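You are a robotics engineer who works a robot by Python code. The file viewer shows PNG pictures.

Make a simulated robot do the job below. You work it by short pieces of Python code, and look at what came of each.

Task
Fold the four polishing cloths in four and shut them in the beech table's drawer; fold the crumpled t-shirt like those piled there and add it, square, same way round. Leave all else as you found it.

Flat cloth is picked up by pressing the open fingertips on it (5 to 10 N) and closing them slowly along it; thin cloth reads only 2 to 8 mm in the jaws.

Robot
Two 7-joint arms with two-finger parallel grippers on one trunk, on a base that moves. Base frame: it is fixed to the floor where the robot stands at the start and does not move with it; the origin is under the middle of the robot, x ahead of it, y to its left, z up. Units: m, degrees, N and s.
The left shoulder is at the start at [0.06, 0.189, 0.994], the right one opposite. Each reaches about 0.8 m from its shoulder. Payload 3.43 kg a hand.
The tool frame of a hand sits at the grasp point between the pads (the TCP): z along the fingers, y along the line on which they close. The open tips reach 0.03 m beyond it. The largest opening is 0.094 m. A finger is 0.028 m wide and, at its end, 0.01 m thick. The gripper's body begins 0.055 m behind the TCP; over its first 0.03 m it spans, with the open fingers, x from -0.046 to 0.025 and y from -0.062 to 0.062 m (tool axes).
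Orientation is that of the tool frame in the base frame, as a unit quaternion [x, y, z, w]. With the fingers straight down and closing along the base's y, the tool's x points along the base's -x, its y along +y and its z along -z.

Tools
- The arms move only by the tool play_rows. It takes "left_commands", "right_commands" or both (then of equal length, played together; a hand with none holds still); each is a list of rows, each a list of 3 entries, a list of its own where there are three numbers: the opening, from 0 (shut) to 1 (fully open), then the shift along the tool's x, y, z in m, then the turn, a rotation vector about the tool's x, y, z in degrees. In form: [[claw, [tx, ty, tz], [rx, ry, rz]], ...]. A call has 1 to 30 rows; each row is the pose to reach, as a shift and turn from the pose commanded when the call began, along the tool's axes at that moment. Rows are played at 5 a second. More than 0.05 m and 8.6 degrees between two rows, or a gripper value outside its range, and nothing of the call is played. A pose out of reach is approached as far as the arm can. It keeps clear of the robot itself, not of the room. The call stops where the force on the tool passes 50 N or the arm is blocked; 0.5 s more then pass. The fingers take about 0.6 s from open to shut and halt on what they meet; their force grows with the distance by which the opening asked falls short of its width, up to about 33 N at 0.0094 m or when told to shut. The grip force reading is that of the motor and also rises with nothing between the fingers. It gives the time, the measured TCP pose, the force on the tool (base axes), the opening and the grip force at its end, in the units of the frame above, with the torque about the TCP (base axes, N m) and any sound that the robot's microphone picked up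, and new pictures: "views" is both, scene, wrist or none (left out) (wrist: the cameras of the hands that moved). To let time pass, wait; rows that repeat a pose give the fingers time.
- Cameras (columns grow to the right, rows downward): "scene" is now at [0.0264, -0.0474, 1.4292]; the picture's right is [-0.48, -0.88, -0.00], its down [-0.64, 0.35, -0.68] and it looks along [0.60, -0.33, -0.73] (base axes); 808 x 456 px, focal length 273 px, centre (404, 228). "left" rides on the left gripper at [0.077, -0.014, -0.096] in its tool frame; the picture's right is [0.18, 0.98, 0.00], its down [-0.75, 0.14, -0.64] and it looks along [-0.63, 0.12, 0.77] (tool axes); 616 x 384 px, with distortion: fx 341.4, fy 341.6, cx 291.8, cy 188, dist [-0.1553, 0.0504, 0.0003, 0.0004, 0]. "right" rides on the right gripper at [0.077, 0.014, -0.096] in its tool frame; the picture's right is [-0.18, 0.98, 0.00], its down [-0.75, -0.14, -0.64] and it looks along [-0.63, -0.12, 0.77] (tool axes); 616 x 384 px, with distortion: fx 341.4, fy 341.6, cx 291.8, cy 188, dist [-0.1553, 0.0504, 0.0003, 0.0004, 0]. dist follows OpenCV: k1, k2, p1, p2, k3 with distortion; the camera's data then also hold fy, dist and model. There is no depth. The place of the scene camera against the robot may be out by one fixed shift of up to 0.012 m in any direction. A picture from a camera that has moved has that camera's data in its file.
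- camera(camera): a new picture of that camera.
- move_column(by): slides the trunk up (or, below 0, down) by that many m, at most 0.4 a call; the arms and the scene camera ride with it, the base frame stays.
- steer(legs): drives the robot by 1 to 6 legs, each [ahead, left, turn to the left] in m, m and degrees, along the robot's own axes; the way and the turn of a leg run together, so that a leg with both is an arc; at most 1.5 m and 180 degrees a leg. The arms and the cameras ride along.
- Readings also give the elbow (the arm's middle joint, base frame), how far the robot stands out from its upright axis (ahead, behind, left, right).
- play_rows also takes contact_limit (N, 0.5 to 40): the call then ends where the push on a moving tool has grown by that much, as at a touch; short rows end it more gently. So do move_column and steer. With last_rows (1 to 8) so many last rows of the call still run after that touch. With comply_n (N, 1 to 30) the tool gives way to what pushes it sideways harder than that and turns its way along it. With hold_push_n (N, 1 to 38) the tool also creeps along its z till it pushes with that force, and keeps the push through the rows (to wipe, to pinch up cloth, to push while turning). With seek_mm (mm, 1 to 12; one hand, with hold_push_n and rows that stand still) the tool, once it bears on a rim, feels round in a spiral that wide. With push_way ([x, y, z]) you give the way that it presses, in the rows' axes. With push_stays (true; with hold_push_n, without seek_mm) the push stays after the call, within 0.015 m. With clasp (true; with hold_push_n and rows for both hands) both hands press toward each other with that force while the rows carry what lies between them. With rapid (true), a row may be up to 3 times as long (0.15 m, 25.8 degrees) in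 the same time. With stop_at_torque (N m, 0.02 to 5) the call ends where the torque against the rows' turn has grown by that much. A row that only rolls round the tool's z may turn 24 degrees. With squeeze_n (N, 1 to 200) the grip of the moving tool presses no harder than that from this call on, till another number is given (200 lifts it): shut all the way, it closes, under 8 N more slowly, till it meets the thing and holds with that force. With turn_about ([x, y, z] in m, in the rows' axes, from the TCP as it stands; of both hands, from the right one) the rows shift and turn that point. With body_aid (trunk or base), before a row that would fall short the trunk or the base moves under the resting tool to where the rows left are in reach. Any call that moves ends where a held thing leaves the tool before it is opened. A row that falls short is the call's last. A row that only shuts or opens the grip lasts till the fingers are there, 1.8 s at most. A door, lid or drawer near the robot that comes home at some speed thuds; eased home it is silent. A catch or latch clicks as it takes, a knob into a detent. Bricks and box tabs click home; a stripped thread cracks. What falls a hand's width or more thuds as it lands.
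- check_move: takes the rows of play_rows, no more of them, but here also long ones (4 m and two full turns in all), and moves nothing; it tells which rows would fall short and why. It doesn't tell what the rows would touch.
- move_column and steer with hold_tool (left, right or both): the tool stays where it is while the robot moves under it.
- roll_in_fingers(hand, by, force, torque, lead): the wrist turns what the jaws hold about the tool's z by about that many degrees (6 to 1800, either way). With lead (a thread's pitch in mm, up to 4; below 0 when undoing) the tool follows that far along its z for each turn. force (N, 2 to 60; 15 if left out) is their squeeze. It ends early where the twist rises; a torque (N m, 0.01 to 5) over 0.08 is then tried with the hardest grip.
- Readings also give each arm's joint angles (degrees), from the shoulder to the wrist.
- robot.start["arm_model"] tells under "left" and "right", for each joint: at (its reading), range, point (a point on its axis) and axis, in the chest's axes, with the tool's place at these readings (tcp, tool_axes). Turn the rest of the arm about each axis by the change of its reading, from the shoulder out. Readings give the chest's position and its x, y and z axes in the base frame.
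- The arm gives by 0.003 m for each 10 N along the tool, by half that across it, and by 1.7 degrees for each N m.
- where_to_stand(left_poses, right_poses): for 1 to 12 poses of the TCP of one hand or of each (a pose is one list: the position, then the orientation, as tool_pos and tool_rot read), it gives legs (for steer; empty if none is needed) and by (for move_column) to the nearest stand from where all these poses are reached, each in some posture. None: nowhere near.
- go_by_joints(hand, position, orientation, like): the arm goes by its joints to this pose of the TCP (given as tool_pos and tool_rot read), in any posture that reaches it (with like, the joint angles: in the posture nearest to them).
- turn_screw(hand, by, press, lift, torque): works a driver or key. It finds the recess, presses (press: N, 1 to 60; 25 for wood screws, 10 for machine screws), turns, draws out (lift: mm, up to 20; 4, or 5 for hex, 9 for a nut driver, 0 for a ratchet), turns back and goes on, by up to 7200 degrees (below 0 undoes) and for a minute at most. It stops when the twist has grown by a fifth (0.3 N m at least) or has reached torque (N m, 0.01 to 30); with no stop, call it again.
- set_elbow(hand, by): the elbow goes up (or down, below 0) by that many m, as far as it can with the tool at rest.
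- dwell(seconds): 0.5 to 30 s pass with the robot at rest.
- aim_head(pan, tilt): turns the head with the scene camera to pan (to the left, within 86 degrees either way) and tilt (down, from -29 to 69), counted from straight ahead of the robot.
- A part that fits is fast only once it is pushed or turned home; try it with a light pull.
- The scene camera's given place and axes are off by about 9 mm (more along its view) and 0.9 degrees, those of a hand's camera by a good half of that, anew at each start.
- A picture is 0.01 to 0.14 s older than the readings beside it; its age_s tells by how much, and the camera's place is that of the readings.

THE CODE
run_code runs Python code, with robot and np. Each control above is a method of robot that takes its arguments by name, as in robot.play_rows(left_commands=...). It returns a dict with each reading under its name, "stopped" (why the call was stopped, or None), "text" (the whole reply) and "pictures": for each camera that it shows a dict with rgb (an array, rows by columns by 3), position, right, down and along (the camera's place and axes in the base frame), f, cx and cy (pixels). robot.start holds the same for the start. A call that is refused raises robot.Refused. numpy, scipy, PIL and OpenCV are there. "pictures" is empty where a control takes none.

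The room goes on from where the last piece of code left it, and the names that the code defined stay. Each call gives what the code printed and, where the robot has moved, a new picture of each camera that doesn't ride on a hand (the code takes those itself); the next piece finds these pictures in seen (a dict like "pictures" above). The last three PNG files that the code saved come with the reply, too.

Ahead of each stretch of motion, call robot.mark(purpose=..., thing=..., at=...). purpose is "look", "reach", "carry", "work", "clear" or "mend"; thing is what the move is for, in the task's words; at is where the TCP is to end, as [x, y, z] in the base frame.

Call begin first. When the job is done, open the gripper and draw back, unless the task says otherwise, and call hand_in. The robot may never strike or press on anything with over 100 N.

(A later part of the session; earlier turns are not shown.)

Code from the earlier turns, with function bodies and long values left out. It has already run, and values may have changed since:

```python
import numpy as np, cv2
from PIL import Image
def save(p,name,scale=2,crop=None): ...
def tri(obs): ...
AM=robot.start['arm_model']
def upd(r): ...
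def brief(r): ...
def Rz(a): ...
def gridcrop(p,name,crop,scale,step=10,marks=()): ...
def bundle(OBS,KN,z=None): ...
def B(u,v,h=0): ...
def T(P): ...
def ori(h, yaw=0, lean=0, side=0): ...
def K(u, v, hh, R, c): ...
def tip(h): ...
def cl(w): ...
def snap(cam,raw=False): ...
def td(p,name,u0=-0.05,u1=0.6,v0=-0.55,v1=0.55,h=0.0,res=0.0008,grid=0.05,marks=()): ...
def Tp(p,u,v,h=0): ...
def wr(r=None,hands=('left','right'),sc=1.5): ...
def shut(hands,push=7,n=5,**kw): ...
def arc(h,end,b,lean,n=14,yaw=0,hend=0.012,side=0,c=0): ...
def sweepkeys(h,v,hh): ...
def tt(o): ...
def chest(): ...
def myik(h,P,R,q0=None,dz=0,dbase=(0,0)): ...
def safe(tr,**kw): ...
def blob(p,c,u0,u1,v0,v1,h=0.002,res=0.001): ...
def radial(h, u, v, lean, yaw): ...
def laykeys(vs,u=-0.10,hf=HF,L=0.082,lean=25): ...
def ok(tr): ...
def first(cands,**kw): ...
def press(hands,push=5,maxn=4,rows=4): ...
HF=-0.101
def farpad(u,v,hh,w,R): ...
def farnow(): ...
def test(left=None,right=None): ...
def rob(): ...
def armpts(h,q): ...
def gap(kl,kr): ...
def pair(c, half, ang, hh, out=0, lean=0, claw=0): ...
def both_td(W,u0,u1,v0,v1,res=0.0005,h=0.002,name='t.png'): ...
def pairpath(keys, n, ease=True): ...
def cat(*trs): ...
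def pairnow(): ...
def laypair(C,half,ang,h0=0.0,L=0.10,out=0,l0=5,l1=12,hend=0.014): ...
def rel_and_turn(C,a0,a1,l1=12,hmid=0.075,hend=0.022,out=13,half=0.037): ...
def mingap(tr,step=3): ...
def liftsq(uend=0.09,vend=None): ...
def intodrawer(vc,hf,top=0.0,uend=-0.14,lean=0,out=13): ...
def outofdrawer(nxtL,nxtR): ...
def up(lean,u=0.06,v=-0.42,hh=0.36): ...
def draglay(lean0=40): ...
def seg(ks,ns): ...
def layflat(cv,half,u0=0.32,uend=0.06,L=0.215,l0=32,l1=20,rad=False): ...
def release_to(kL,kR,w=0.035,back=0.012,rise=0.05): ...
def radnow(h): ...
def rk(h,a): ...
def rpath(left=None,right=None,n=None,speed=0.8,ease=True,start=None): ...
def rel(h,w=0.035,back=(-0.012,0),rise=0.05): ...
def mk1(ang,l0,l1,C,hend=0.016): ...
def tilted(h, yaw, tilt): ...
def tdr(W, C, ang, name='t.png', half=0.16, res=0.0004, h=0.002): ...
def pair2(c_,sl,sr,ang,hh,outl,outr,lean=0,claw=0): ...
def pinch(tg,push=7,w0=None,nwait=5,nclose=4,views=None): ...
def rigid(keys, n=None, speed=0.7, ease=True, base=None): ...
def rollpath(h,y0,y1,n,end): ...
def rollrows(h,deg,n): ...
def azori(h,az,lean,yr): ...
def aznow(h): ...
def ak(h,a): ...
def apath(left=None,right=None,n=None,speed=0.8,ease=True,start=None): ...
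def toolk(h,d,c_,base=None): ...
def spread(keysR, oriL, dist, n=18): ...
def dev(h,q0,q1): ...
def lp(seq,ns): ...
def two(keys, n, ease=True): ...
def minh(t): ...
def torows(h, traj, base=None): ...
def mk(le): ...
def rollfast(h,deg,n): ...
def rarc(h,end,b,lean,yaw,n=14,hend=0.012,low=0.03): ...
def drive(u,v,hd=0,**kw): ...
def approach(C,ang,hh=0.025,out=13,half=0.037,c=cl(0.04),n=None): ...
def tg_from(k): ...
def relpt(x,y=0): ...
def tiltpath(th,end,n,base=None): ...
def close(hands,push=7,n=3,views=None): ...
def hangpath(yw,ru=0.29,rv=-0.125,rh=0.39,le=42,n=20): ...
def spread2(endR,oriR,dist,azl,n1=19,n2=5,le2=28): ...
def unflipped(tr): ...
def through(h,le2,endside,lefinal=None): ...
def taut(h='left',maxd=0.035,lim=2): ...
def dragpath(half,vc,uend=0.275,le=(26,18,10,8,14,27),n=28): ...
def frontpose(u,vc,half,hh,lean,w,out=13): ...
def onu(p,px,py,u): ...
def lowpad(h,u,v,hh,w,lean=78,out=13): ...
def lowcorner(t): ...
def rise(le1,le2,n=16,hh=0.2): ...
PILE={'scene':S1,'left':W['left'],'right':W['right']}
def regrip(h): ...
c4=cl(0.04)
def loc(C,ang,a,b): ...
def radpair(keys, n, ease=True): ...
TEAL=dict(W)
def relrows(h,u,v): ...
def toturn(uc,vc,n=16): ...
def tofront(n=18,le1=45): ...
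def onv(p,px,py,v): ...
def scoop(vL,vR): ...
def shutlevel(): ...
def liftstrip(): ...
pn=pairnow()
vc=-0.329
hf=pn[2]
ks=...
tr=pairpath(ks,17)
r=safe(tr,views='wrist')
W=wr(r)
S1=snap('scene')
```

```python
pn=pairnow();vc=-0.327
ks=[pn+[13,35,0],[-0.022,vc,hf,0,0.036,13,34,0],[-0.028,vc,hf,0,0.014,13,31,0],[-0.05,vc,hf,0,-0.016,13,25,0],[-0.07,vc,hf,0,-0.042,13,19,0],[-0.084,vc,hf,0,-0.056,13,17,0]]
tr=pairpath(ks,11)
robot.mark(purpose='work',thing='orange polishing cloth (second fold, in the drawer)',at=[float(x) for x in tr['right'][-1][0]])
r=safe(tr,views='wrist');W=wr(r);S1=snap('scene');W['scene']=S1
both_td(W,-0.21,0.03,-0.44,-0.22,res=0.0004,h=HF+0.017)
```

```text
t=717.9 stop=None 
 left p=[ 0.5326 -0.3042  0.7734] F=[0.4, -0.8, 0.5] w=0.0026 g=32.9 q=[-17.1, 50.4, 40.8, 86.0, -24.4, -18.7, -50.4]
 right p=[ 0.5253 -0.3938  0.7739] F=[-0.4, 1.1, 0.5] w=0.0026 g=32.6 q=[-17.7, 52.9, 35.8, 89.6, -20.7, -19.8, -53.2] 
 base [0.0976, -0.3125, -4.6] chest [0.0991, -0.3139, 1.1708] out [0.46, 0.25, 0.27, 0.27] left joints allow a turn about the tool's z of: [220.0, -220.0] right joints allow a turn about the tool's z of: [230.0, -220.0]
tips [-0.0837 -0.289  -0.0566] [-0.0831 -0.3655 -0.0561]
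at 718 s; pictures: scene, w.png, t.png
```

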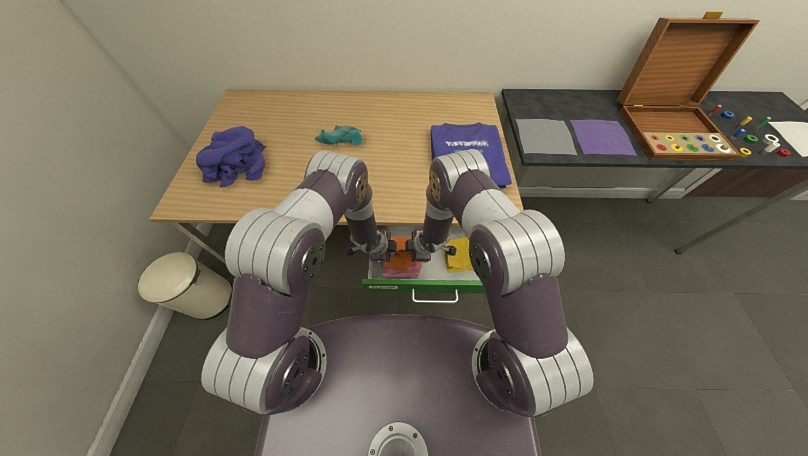

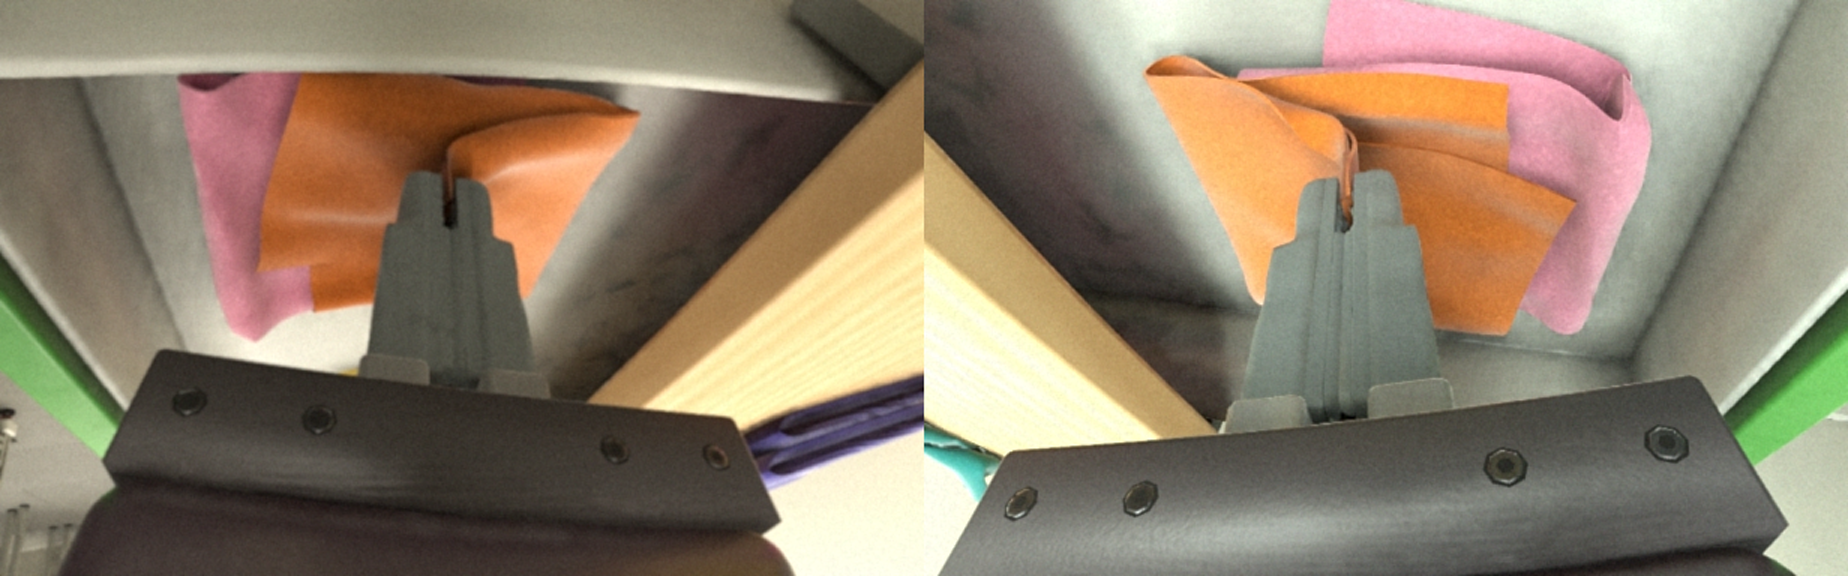

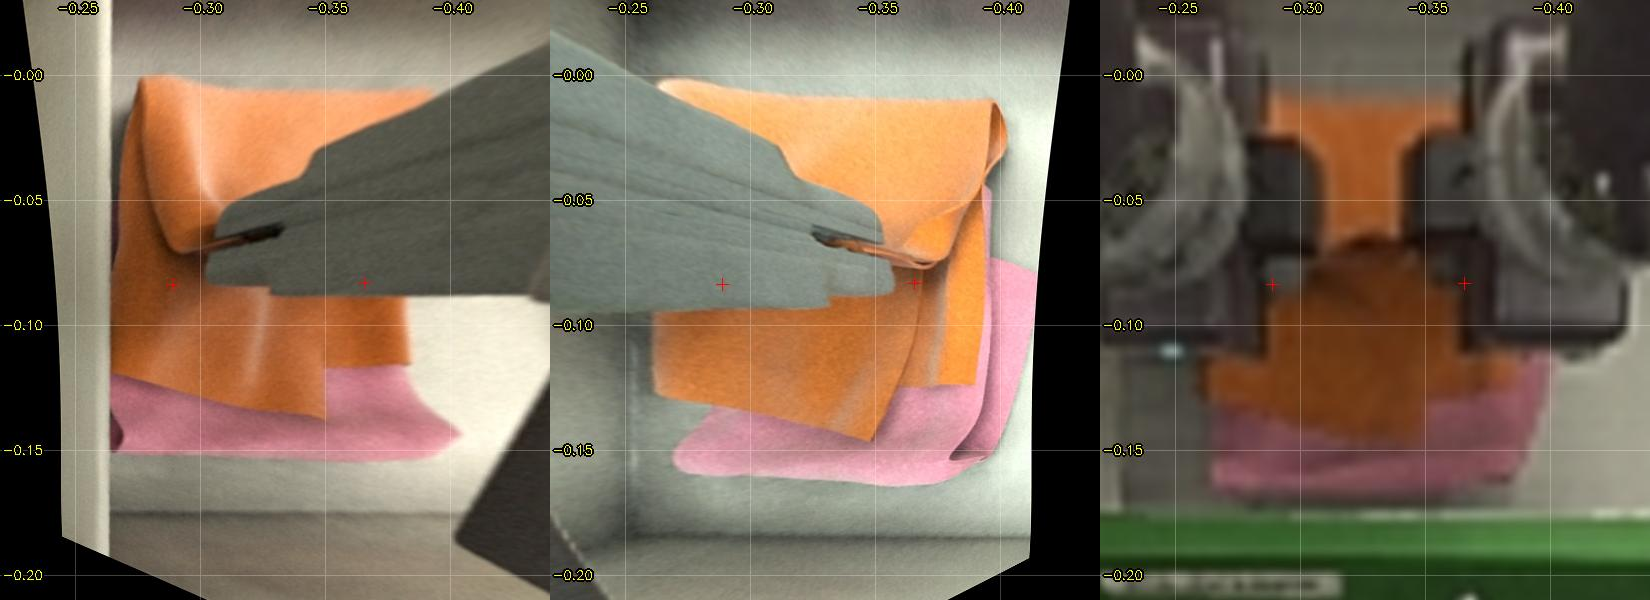

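```python
X,e=tri([(W['left'],259/1.5,271/1.5),(W['right'],(1577-924)/1.5,202/1.5)]);print('inner corner',T(X),e)
X,e=tri([(W['left'],313/1.5,311/1.5),(W['right'],(1508-924)/1.5,85/1.5)]);print('outer corner',T(X),e)
def finish(ue,hh,vc,ub=0.034):
    pn=pairnow();c=cl(0.026);hf=pn[2]
    a=pairpath([pn+[13,17,0],[(pn[0]+ue)/2-0.002,vc,hf,0,(pn[4]+hh)/2,13,15,0],[ue,vc,hf,0,hh,13,14,0]],4,False)
    b=pairpath([[ue,vc,hf,0,hh,13,14,0],[ue-0.002,vc,hf,0,hh-0.001,13,12,cl(0.014)],[ue-0.011,vc,hf,0,hh-0.001,13,9,c]],4,False)
    d=pairpath([[ue-0.011,vc,hf,0,hh-0.001,13,9,c],[ue-ub,vc,hf,0,hh-0.001,13,5,c],[ue-ub-0.003,vc,hf,0,hh+0.012,13,7,c],[ue-ub+0.005,vc,hf,0,hh+0.05,13,15,c]],7,False)
    print(lowcorner(cat(a,b,d)['left']))
    return a,cat(b,d)
a,b=finish(-0.104,-0.070,-0.325)
```

```text
inner corner [-0.1415 -0.3496 -0.0827] [array([-8.8,  1.7]), array([-11.1,  -1.4])]
outer corner [-0.1196 -0.3874 -0.0868] [array([-6. ,  0.4]), array([-10.2,   0.4])]
[None, np.float64(0.039), np.float64(0.021), np.float64(0.005), np.float64(0.007), np.float64(0.008), np.float64(-0.006), np.float64(-0.004), np.float64(-0.002), np.float64(0.001), np.float64(0.01), np.float64(0.018), np.float64(0.025), np.float64(0.032), np.float64(0.039)]
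at 718 s; pictures: none, as the robot has not moved
```

```python
robot.mark(purpose='work',thing='orange polishing cloth (second fold, in the drawer)',at=[float(x) for x in a['right'][-1][0]])
r=safe(a)
robot.mark(purpose='clear',thing='orange polishing cloth',at=[float(x) for x in b['right'][-1][0]])
r=safe(b,views='wrist');W=wr(r);S1=snap('scene');W['scene']=S1
both_td(W,-0.21,0.03,-0.44,-0.22,res=0.0004,h=HF+0.02)
```

```text
t=719.1 stop=None 
 left p=[ 0.5144 -0.3003  0.7603] F=[0.4, -2.3, 0.6] w=0.0026 g=33.3 q=[-17.1, 52.4, 40.6, 86.7, -27.2, -19.0, -47.5]
 right p=[ 0.5061 -0.3909  0.7604] F=[-0.2, 2.6, 0.7] w=0.0030 g=33.4 q=[-18.0, 55.1, 35.4, 90.2, -25.0, -20.1, -48.8] 
 base [0.0976, -0.3125, -4.6] chest [0.099, -0.3139, 1.1708] out [0.45, 0.25, 0.27, 0.27] left joints allow a turn about the tool's z of: [220.0, -220.0] right joints allow a turn about the tool's z of: [220.0, -220.0]
tips [-0.1036 -0.2867 -0.07  ] [-0.104  -0.3639 -0.0699]
t=721.7 stop=None 
 left p=[ 0.4842 -0.2976  0.8111] F=[0.0, -0.6, 0.4] w=0.0248 g=0.0 q=[-19.1, 38.6, 45.7, 97.2, -21.2, -20.9, -51.9]
 right p=[ 0.4763 -0.3874  0.8098] F=[-0.2, 1.0, 0.7] w=0.0238 g=0.1 q=[-20.5, 42.2, 40.0, 100.6, -18.7, -22.1, -52.2] 
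 base [0.0976, -0.3125, -4.6] chest [0.0983, -0.3139, 1.1708] out [0.42, 0.25, 0.27, 0.27] left joints allow a turn about the tool's z of: [190.0, -230.0] right joints allow a turn about the tool's z of: [220.0, -200.0]
tips [-0.1336 -0.2865 -0.0192] [-0.1337 -0.3633 -0.0205]
at 722 s; pictures: scene, w.png, t.png
```

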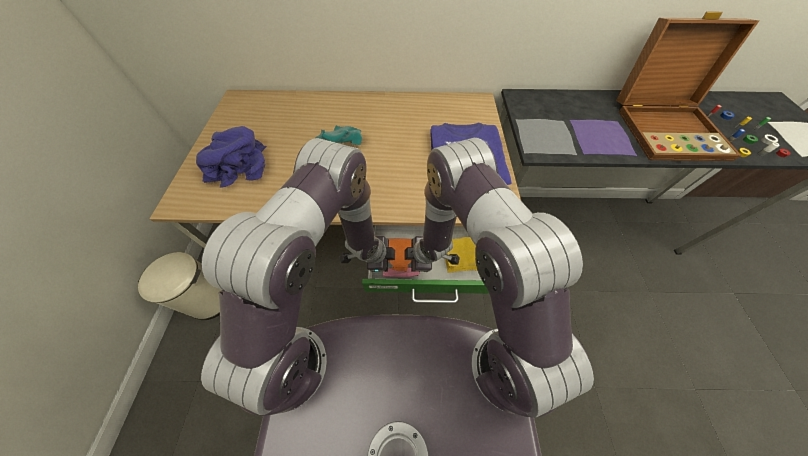

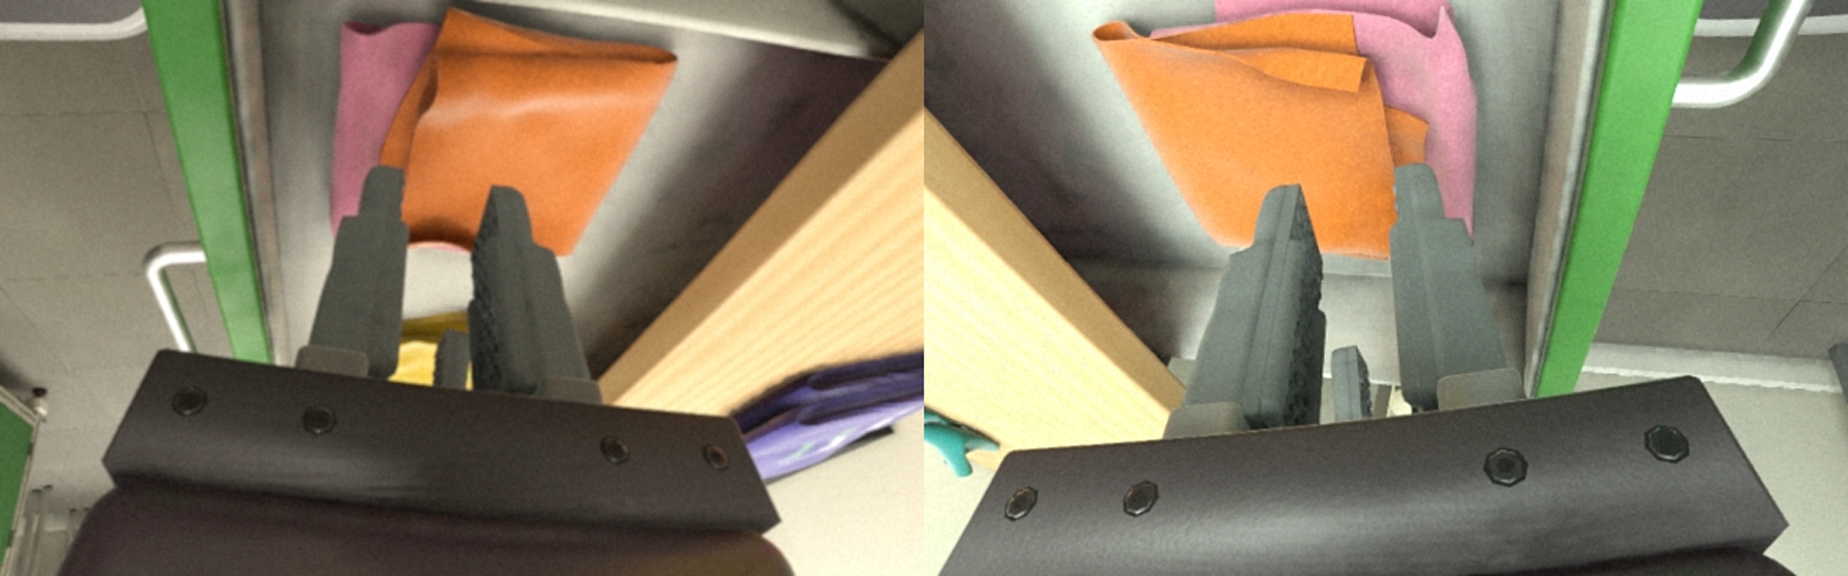

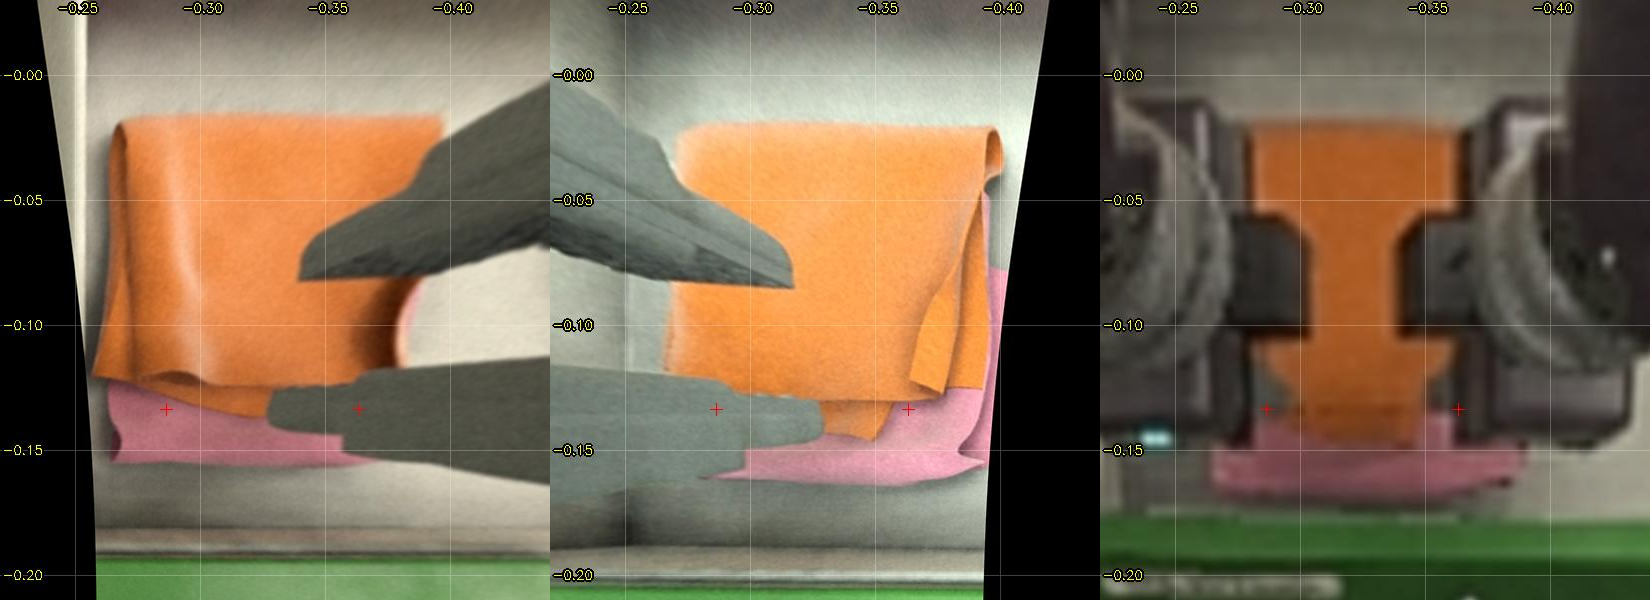

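```python
def rise(le1,le2,n=12,hh=0.19):
    v0=rob()[1]
    return rpath(left=[[-0.11,v0+0.064,0.06,le1,0,c4],[-0.05,v0+0.15,hh,le2,0,c4]],right=[[-0.11,v0-0.046,0.06,le1,0,c4],[-0.03,v0-0.15,hh,le2,0,c4]],n=n)
tr=rise(20,15)
robot.mark(purpose='clear',thing='orange polishing cloth',at=[float(x) for x in tr['right'][-1][0]])
r=first([tr,rise(20,15,16),rise(5,15,16),rise(0,15,16)]);S1=snap('scene');gridcrop(S1,'s.png',(350,215,520,305),7)
a=cv2.resize(TEAL['left']['rgb'][90:290,340:500],None,fx=5,fy=5,interpolation=cv2.INTER_CUBIC);b=cv2.resize(TEAL['right']['rgb'][90:290,60:240],None,fx=5,fy=5,interpolation=cv2.INTER_CUBIC)
Image.fromarray(np.concatenate([a,b],1)).save('a.png')
both_td(TEAL,0.33,0.56,-0.2,0.09,res=0.0005,h=0.008)
```

```text
variant 0
t=724.5 stop=None 
 left p=[ 0.576  -0.203   1.0204] F=[-0.1, -0.7, 0.3] w=0.0376 g=0.0 q=[-5.2, 15.2, 25.7, 104.3, 1.1, 19.5, -86.2]
 right p=[ 0.57   -0.5041  1.0218] F=[-0.5, 1.1, 0.5] w=0.0380 g=0.0 q=[-5.1, 19.1, 22.5, 101.7, 0.2, 21.2, -85.1] 
 base [0.0976, -0.3125, -4.6] chest [0.0985, -0.314, 1.1708] out [0.52, 0.25, 0.26, 0.26] left joints allow a turn about the tool's z of: [80.0, -250.0] right joints allow a turn about the tool's z of: [250.0, -80.0]
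tips [-0.05   -0.1785  0.1895] [-0.0296 -0.4773  0.1909]
at 724 s; pictures: scene, s.png, a.png, t.png
```

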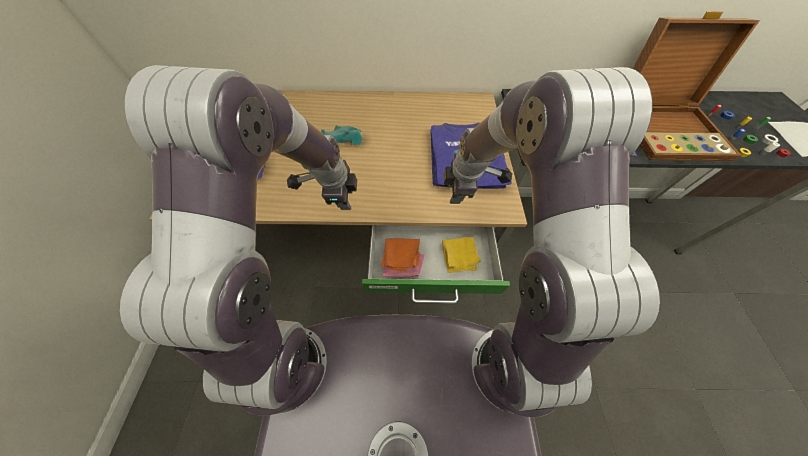

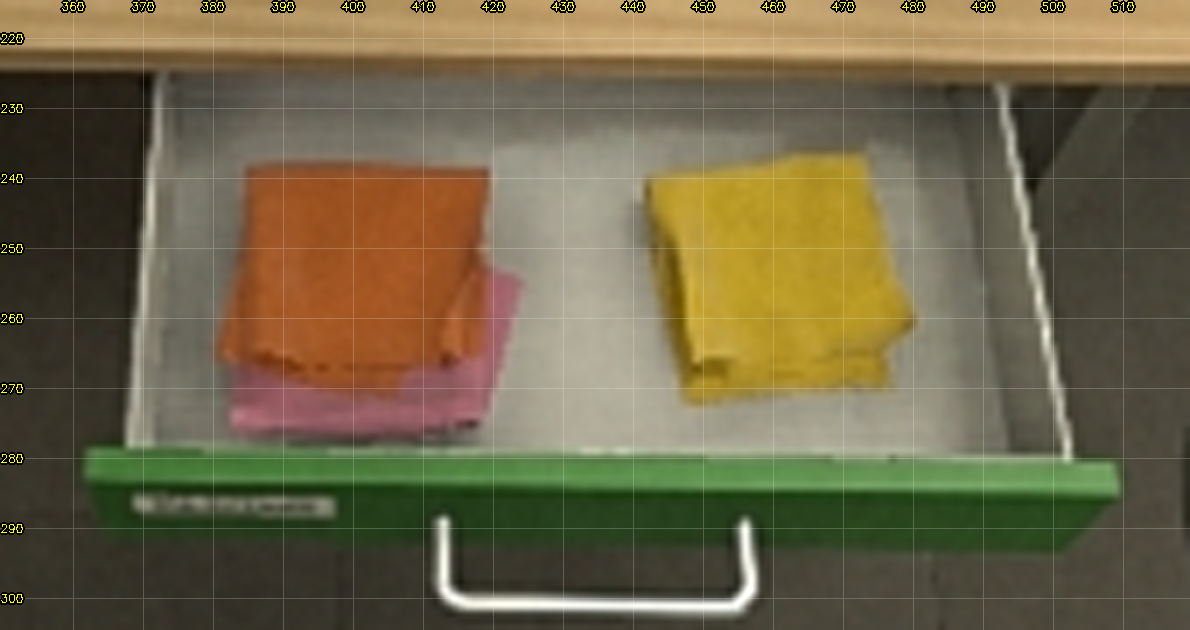

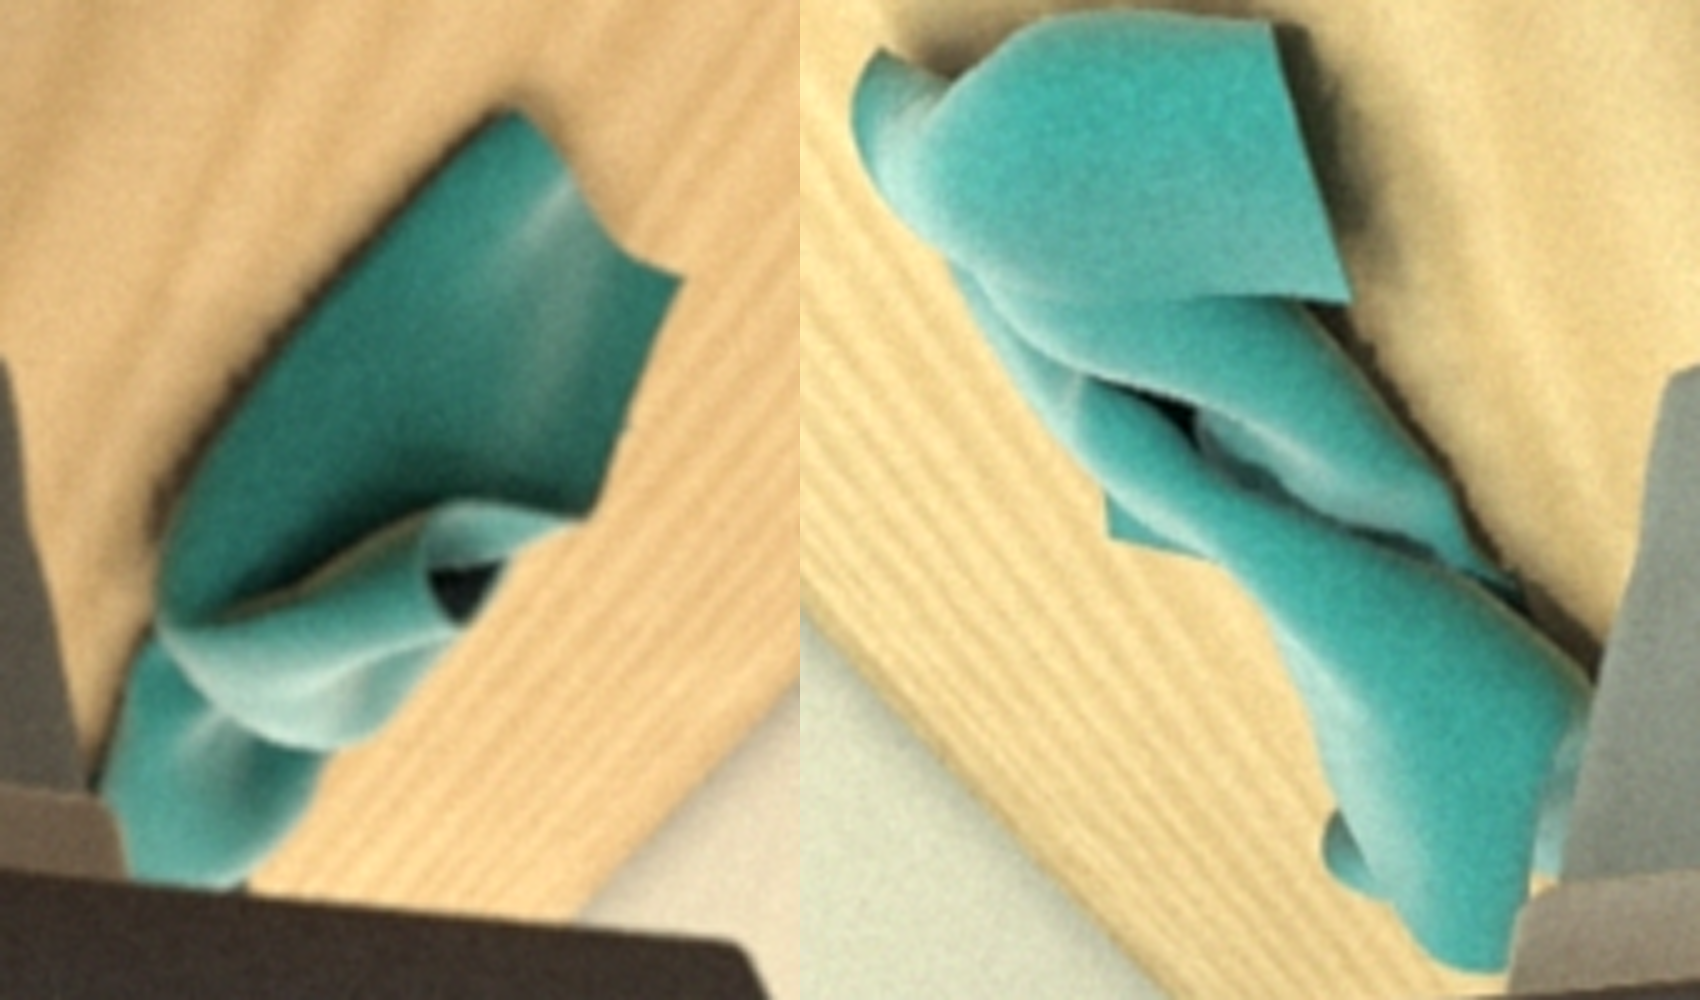

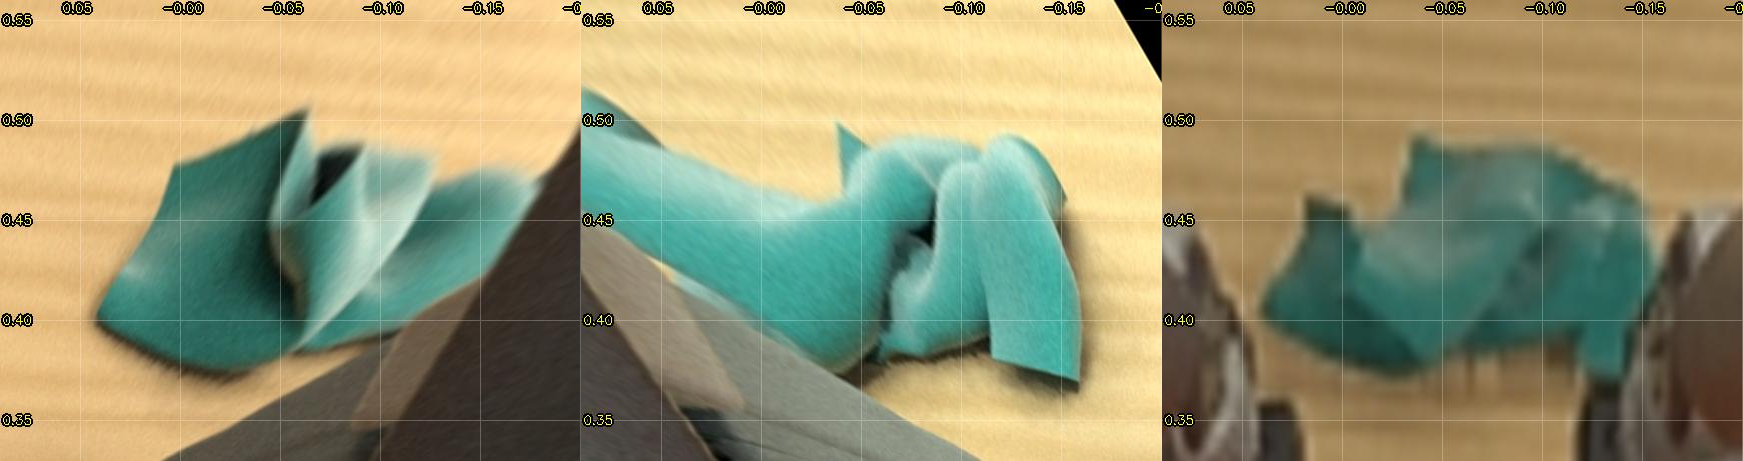

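```python
p=rob();R2=Rz(-p[2])[:2,:2]
l1=R2@np.array([0,0.0-p[1]]);l2=R2@np.array([-0.248-p[0],0])
robot.mark(purpose='reach',thing='teal polishing cloth',at=[float(x) for x in B(0.385,-0.145,0.1)])
r=upd(robot.steer(legs=[[float(l1[0]),float(l1[1]),0],[float(l2[0]),float(l2[1]),0]]));brief(r);print(rob(),tip('left'),tip('right'))
S1=snap('scene');W0=wr();gridcrop(S1,'s.png',(370,160,470,220),12)
tr=rpath(right=[[0.375,-0.15,0.075,6,-15,c4]]);print(ok(tr),myik('right',*tr['right'][-1][:2]))
```

```text
t=728.8 stop=None 
 left p=[0.8784 0.101  1.0207] F=[-0.4, -0.2, 0.3] w=0.0376 g=0.1 q=[-5.2, 15.1, 25.7, 104.4, 1.0, 19.6, -86.0]
 right p=[ 0.8745 -0.2003  1.0222] F=[-0.8, 0.9, 0.3] w=0.0380 g=0.1 q=[-5.2, 19.3, 22.3, 101.5, -0.2, 21.9, -84.6] 
 base [0.4031, -0.0112, -4.4] chest [0.4022, -0.0135, 1.1709] out [0.52, 0.26, 0.26, 0.26]
[-0.2468 -0.0016  0.6   ] [0.2248 0.1508 0.1897] [ 0.247  -0.1481  0.1912]
(True, 'every row is in reach') (array([ -4.,  65.,   7.,  57.,   0.,  45., -71.]), np.float64(0.0), np.float64(0.0))
at 729 s; pictures: scene, w.png, s.png
```

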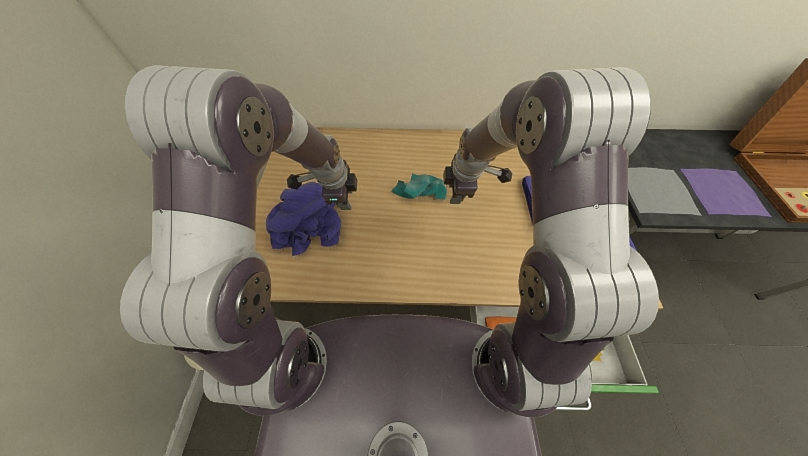

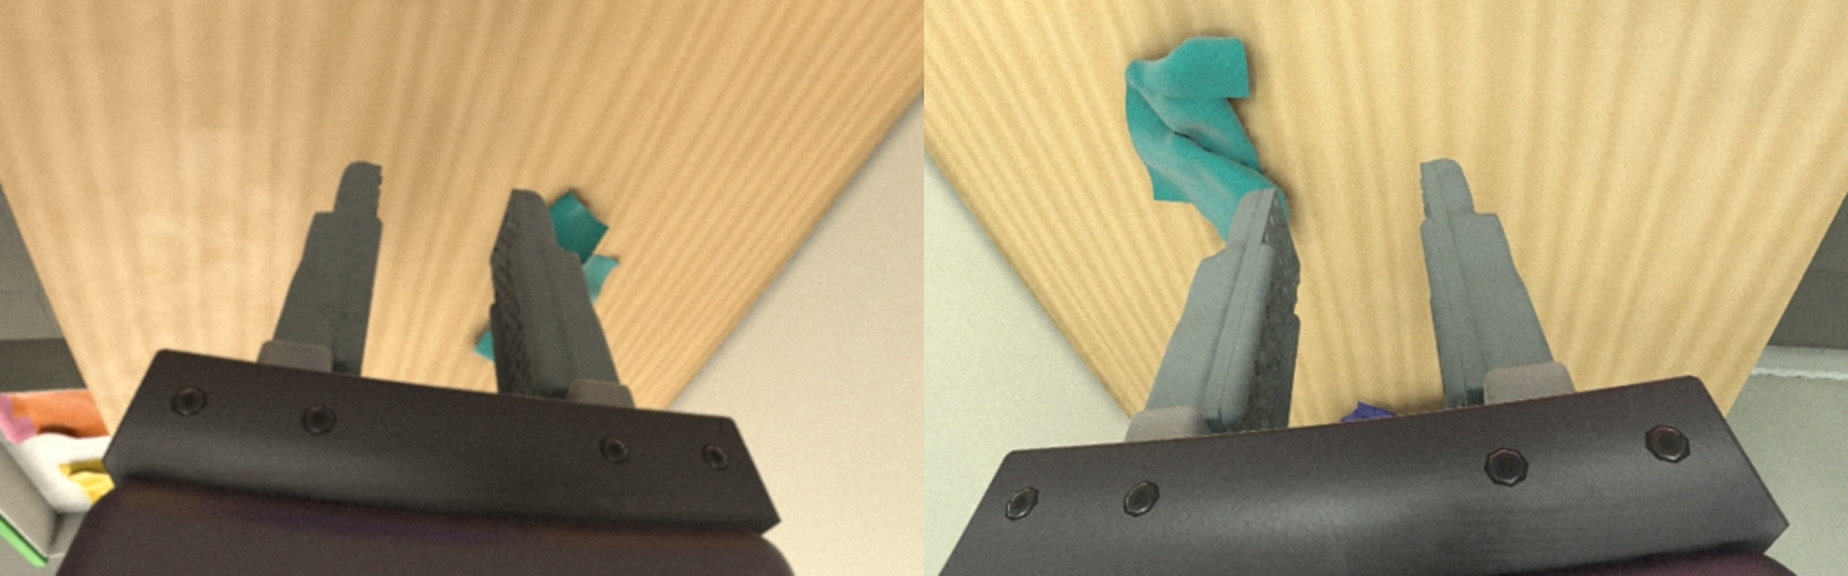

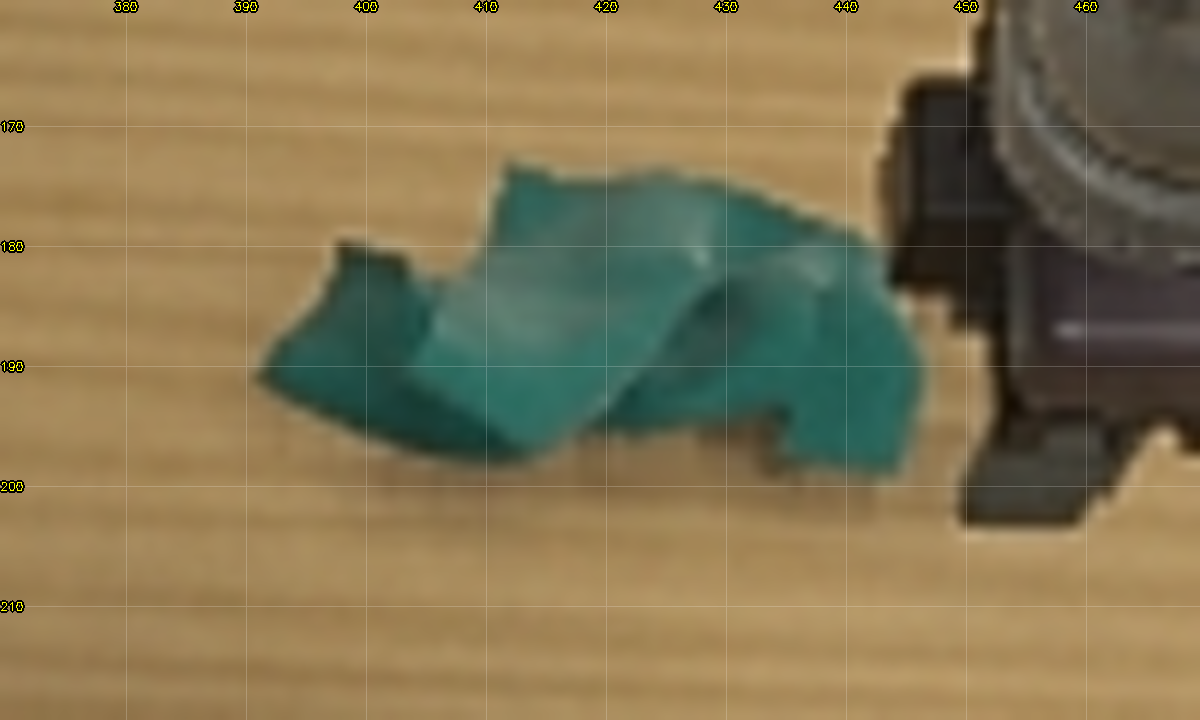

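```python
tr=rpath(right=[[0.372,-0.16,0.07,6,-15,c4]])
r=safe(tr,views='wrist');W=wr(r,('right',),2.5)
td(W['right'],'t.png',0.33,0.53,-0.2,0.02,0.008,0.0003,0.02,marks=[tip('right')])
```

```text
t=730.6 stop=None 
 left p=[0.8781 0.101  1.0208] F=[0.0, -0.5, 0.5] w=0.0376 g=0.0 q=[-5.2, 15.0, 25.7, 104.5, 1.0, 19.5, -86.0]
 right p=[ 1.0023 -0.2227  0.9021] F=[-0.3, 0.9, 0.5] w=0.0380 g=0.1 q=[-2.7, 63.5, 9.6, 57.0, -0.3, 43.8, -71.5] 
 base [0.4031, -0.0112, -4.4] chest [0.4025, -0.0135, 1.1709] out [0.66, 0.26, 0.26, 0.26] right joints allow a turn about the tool's z of: [240.0, -100.0]
tips [0.2245 0.1508 0.1898] [ 0.3717 -0.16    0.0703]
at 731 s; pictures: scene, w.png, t.png
```

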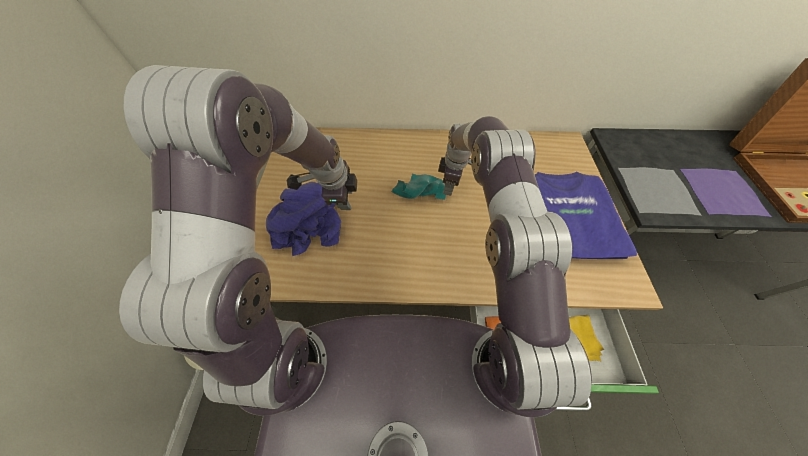

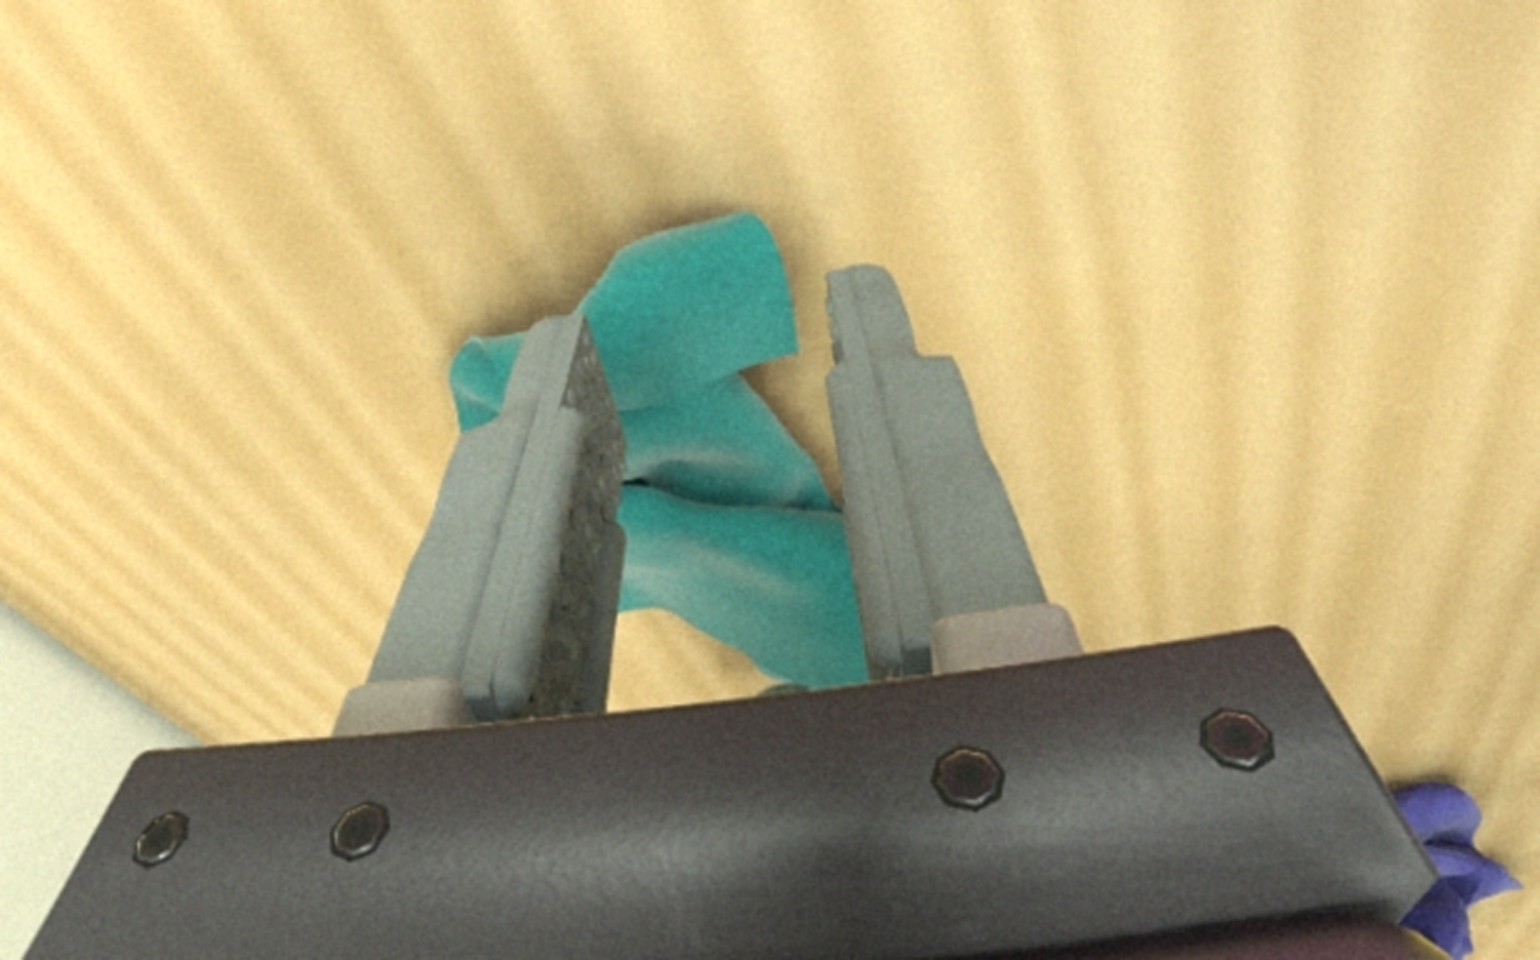

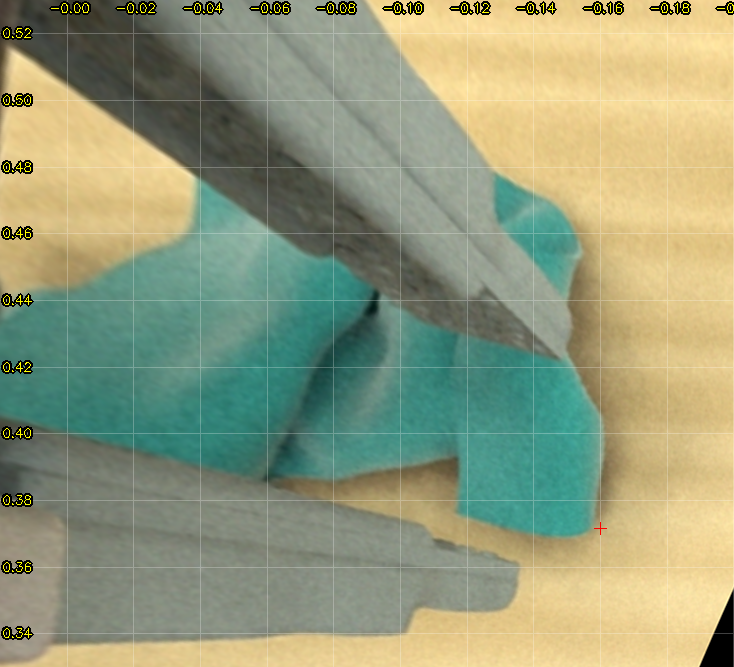

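```python
X,e=tri([(W0['right'],(1248-924)/1.5,97/1.5),(W['right'],797/2.5,354/2.5),(TEAL['right'],60+(1350-800)/5,90+303/5)]);print(T(X),e)
X,e=tri([(W0['right'],(1243-924)/1.5,40/1.5),(W['right'],757/2.5,217/2.5),(TEAL['right'],60+(1272-800)/5,90+25/5)]);print(T(X),e)
X,e=tri([(W0['right'],(1226-924)/1.5,97/1.5),(W['right'],738/2.5,372/2.5),(TEAL['right'],60+(1285-800)/5,90+297/5)]);print(T(X),e)
save(W['right'],'a.png',6,(160,70,360,250))
```

```text
[ 0.3754 -0.1181  0.0117] [array([-0.4, -0.7]), array([0. , 0.5]), array([0.7, 0.5])]
[ 0.3706 -0.1548  0.0063] [array([-1.6, -1.7]), array([-0.3, -0.8]), array([2.6, 3.4])]
[ 0.392  -0.1176  0.0103] [array([0.7, 0.8]), array([0.5, 0.5]), array([-1.4, -1.8])]
at 731 s; pictures: a.png
```

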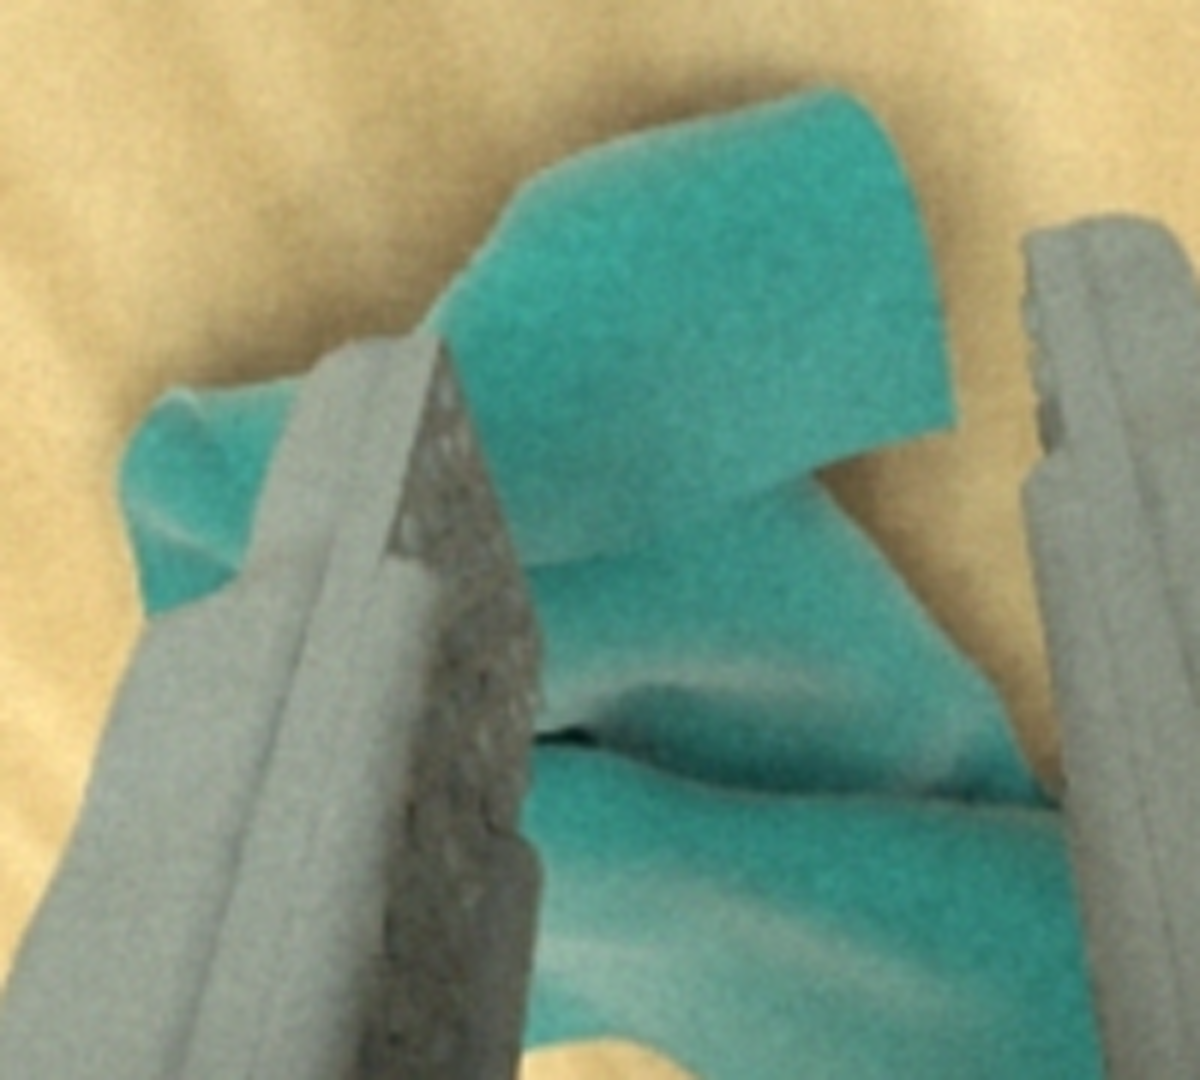

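```python
def radaz(h,u,v):
    c_,A=chest();sh=T(c_+A@np.array(AM[h]['point'][1]));return np.degrees(np.arctan2(v-sh[1],u-sh[0]))
def lowaz(h,u,v,hh,w,lean,az):
    R=azori(h,az,lean,0);s=np.radians(lean);a=np.radians(az)
    return K(u+w/2*np.cos(s)*np.cos(a),v+w/2*np.cos(s)*np.sin(a),hh+w/2*np.sin(s),R,cl(w) if w>0 else 0)
az=radaz('right',0.37,-0.125);print(az)
k1=lowaz('right',0.362,-0.126,0.0095,0.032,56,az)
t=T(k1[0]+0.03*k1[1][:,2])
tr=rpath(right=[[0.36,-0.135,0.05,32,0,c4],[t[0],t[1],t[2],56,az,cl(0.032)]],n=10)
print(minh(tr['right']),myik('right',*tr['right'][-1][:2]))
robot.mark(purpose='reach',thing='teal polishing cloth',at=[float(x) for x in k1[0]])
r=safe(tr,views='wrist',contact_limit=None) if 0 else safe(tr,views='wrist');W=wr(r,('right',),2.5)
```

```text
6.7854574051848005
[0.019 0.014] (array([ -6.,  53.,  43.,  73.,  -0., -45., -90.]), np.float64(0.0), np.float64(0.0))
t=733.0 stop=None 
 left p=[0.8787 0.1009 1.0205] F=[0.3, -0.6, 0.6] w=0.0376 g=0.0 q=[-5.2, 15.1, 25.7, 104.4, 1.0, 19.5, -86.0]
 right p=[ 0.9836 -0.1887  0.8418] F=[-0.3, 1.1, 0.6] w=0.0310 g=0.0 q=[-6.4, 54.5, 39.6, 76.0, 0.4, -46.3, -90.2] 
 base [0.4031, -0.0112, -4.4] chest [0.4027, -0.0136, 1.1709] out [0.64, 0.26, 0.26, 0.26] right joints allow a turn about the tool's z of: [260.0, -80.0]
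tips [0.2251 0.1508 0.1895] [ 0.3717 -0.1249  0.0231]
at 733 s; pictures: scene, w.png
```

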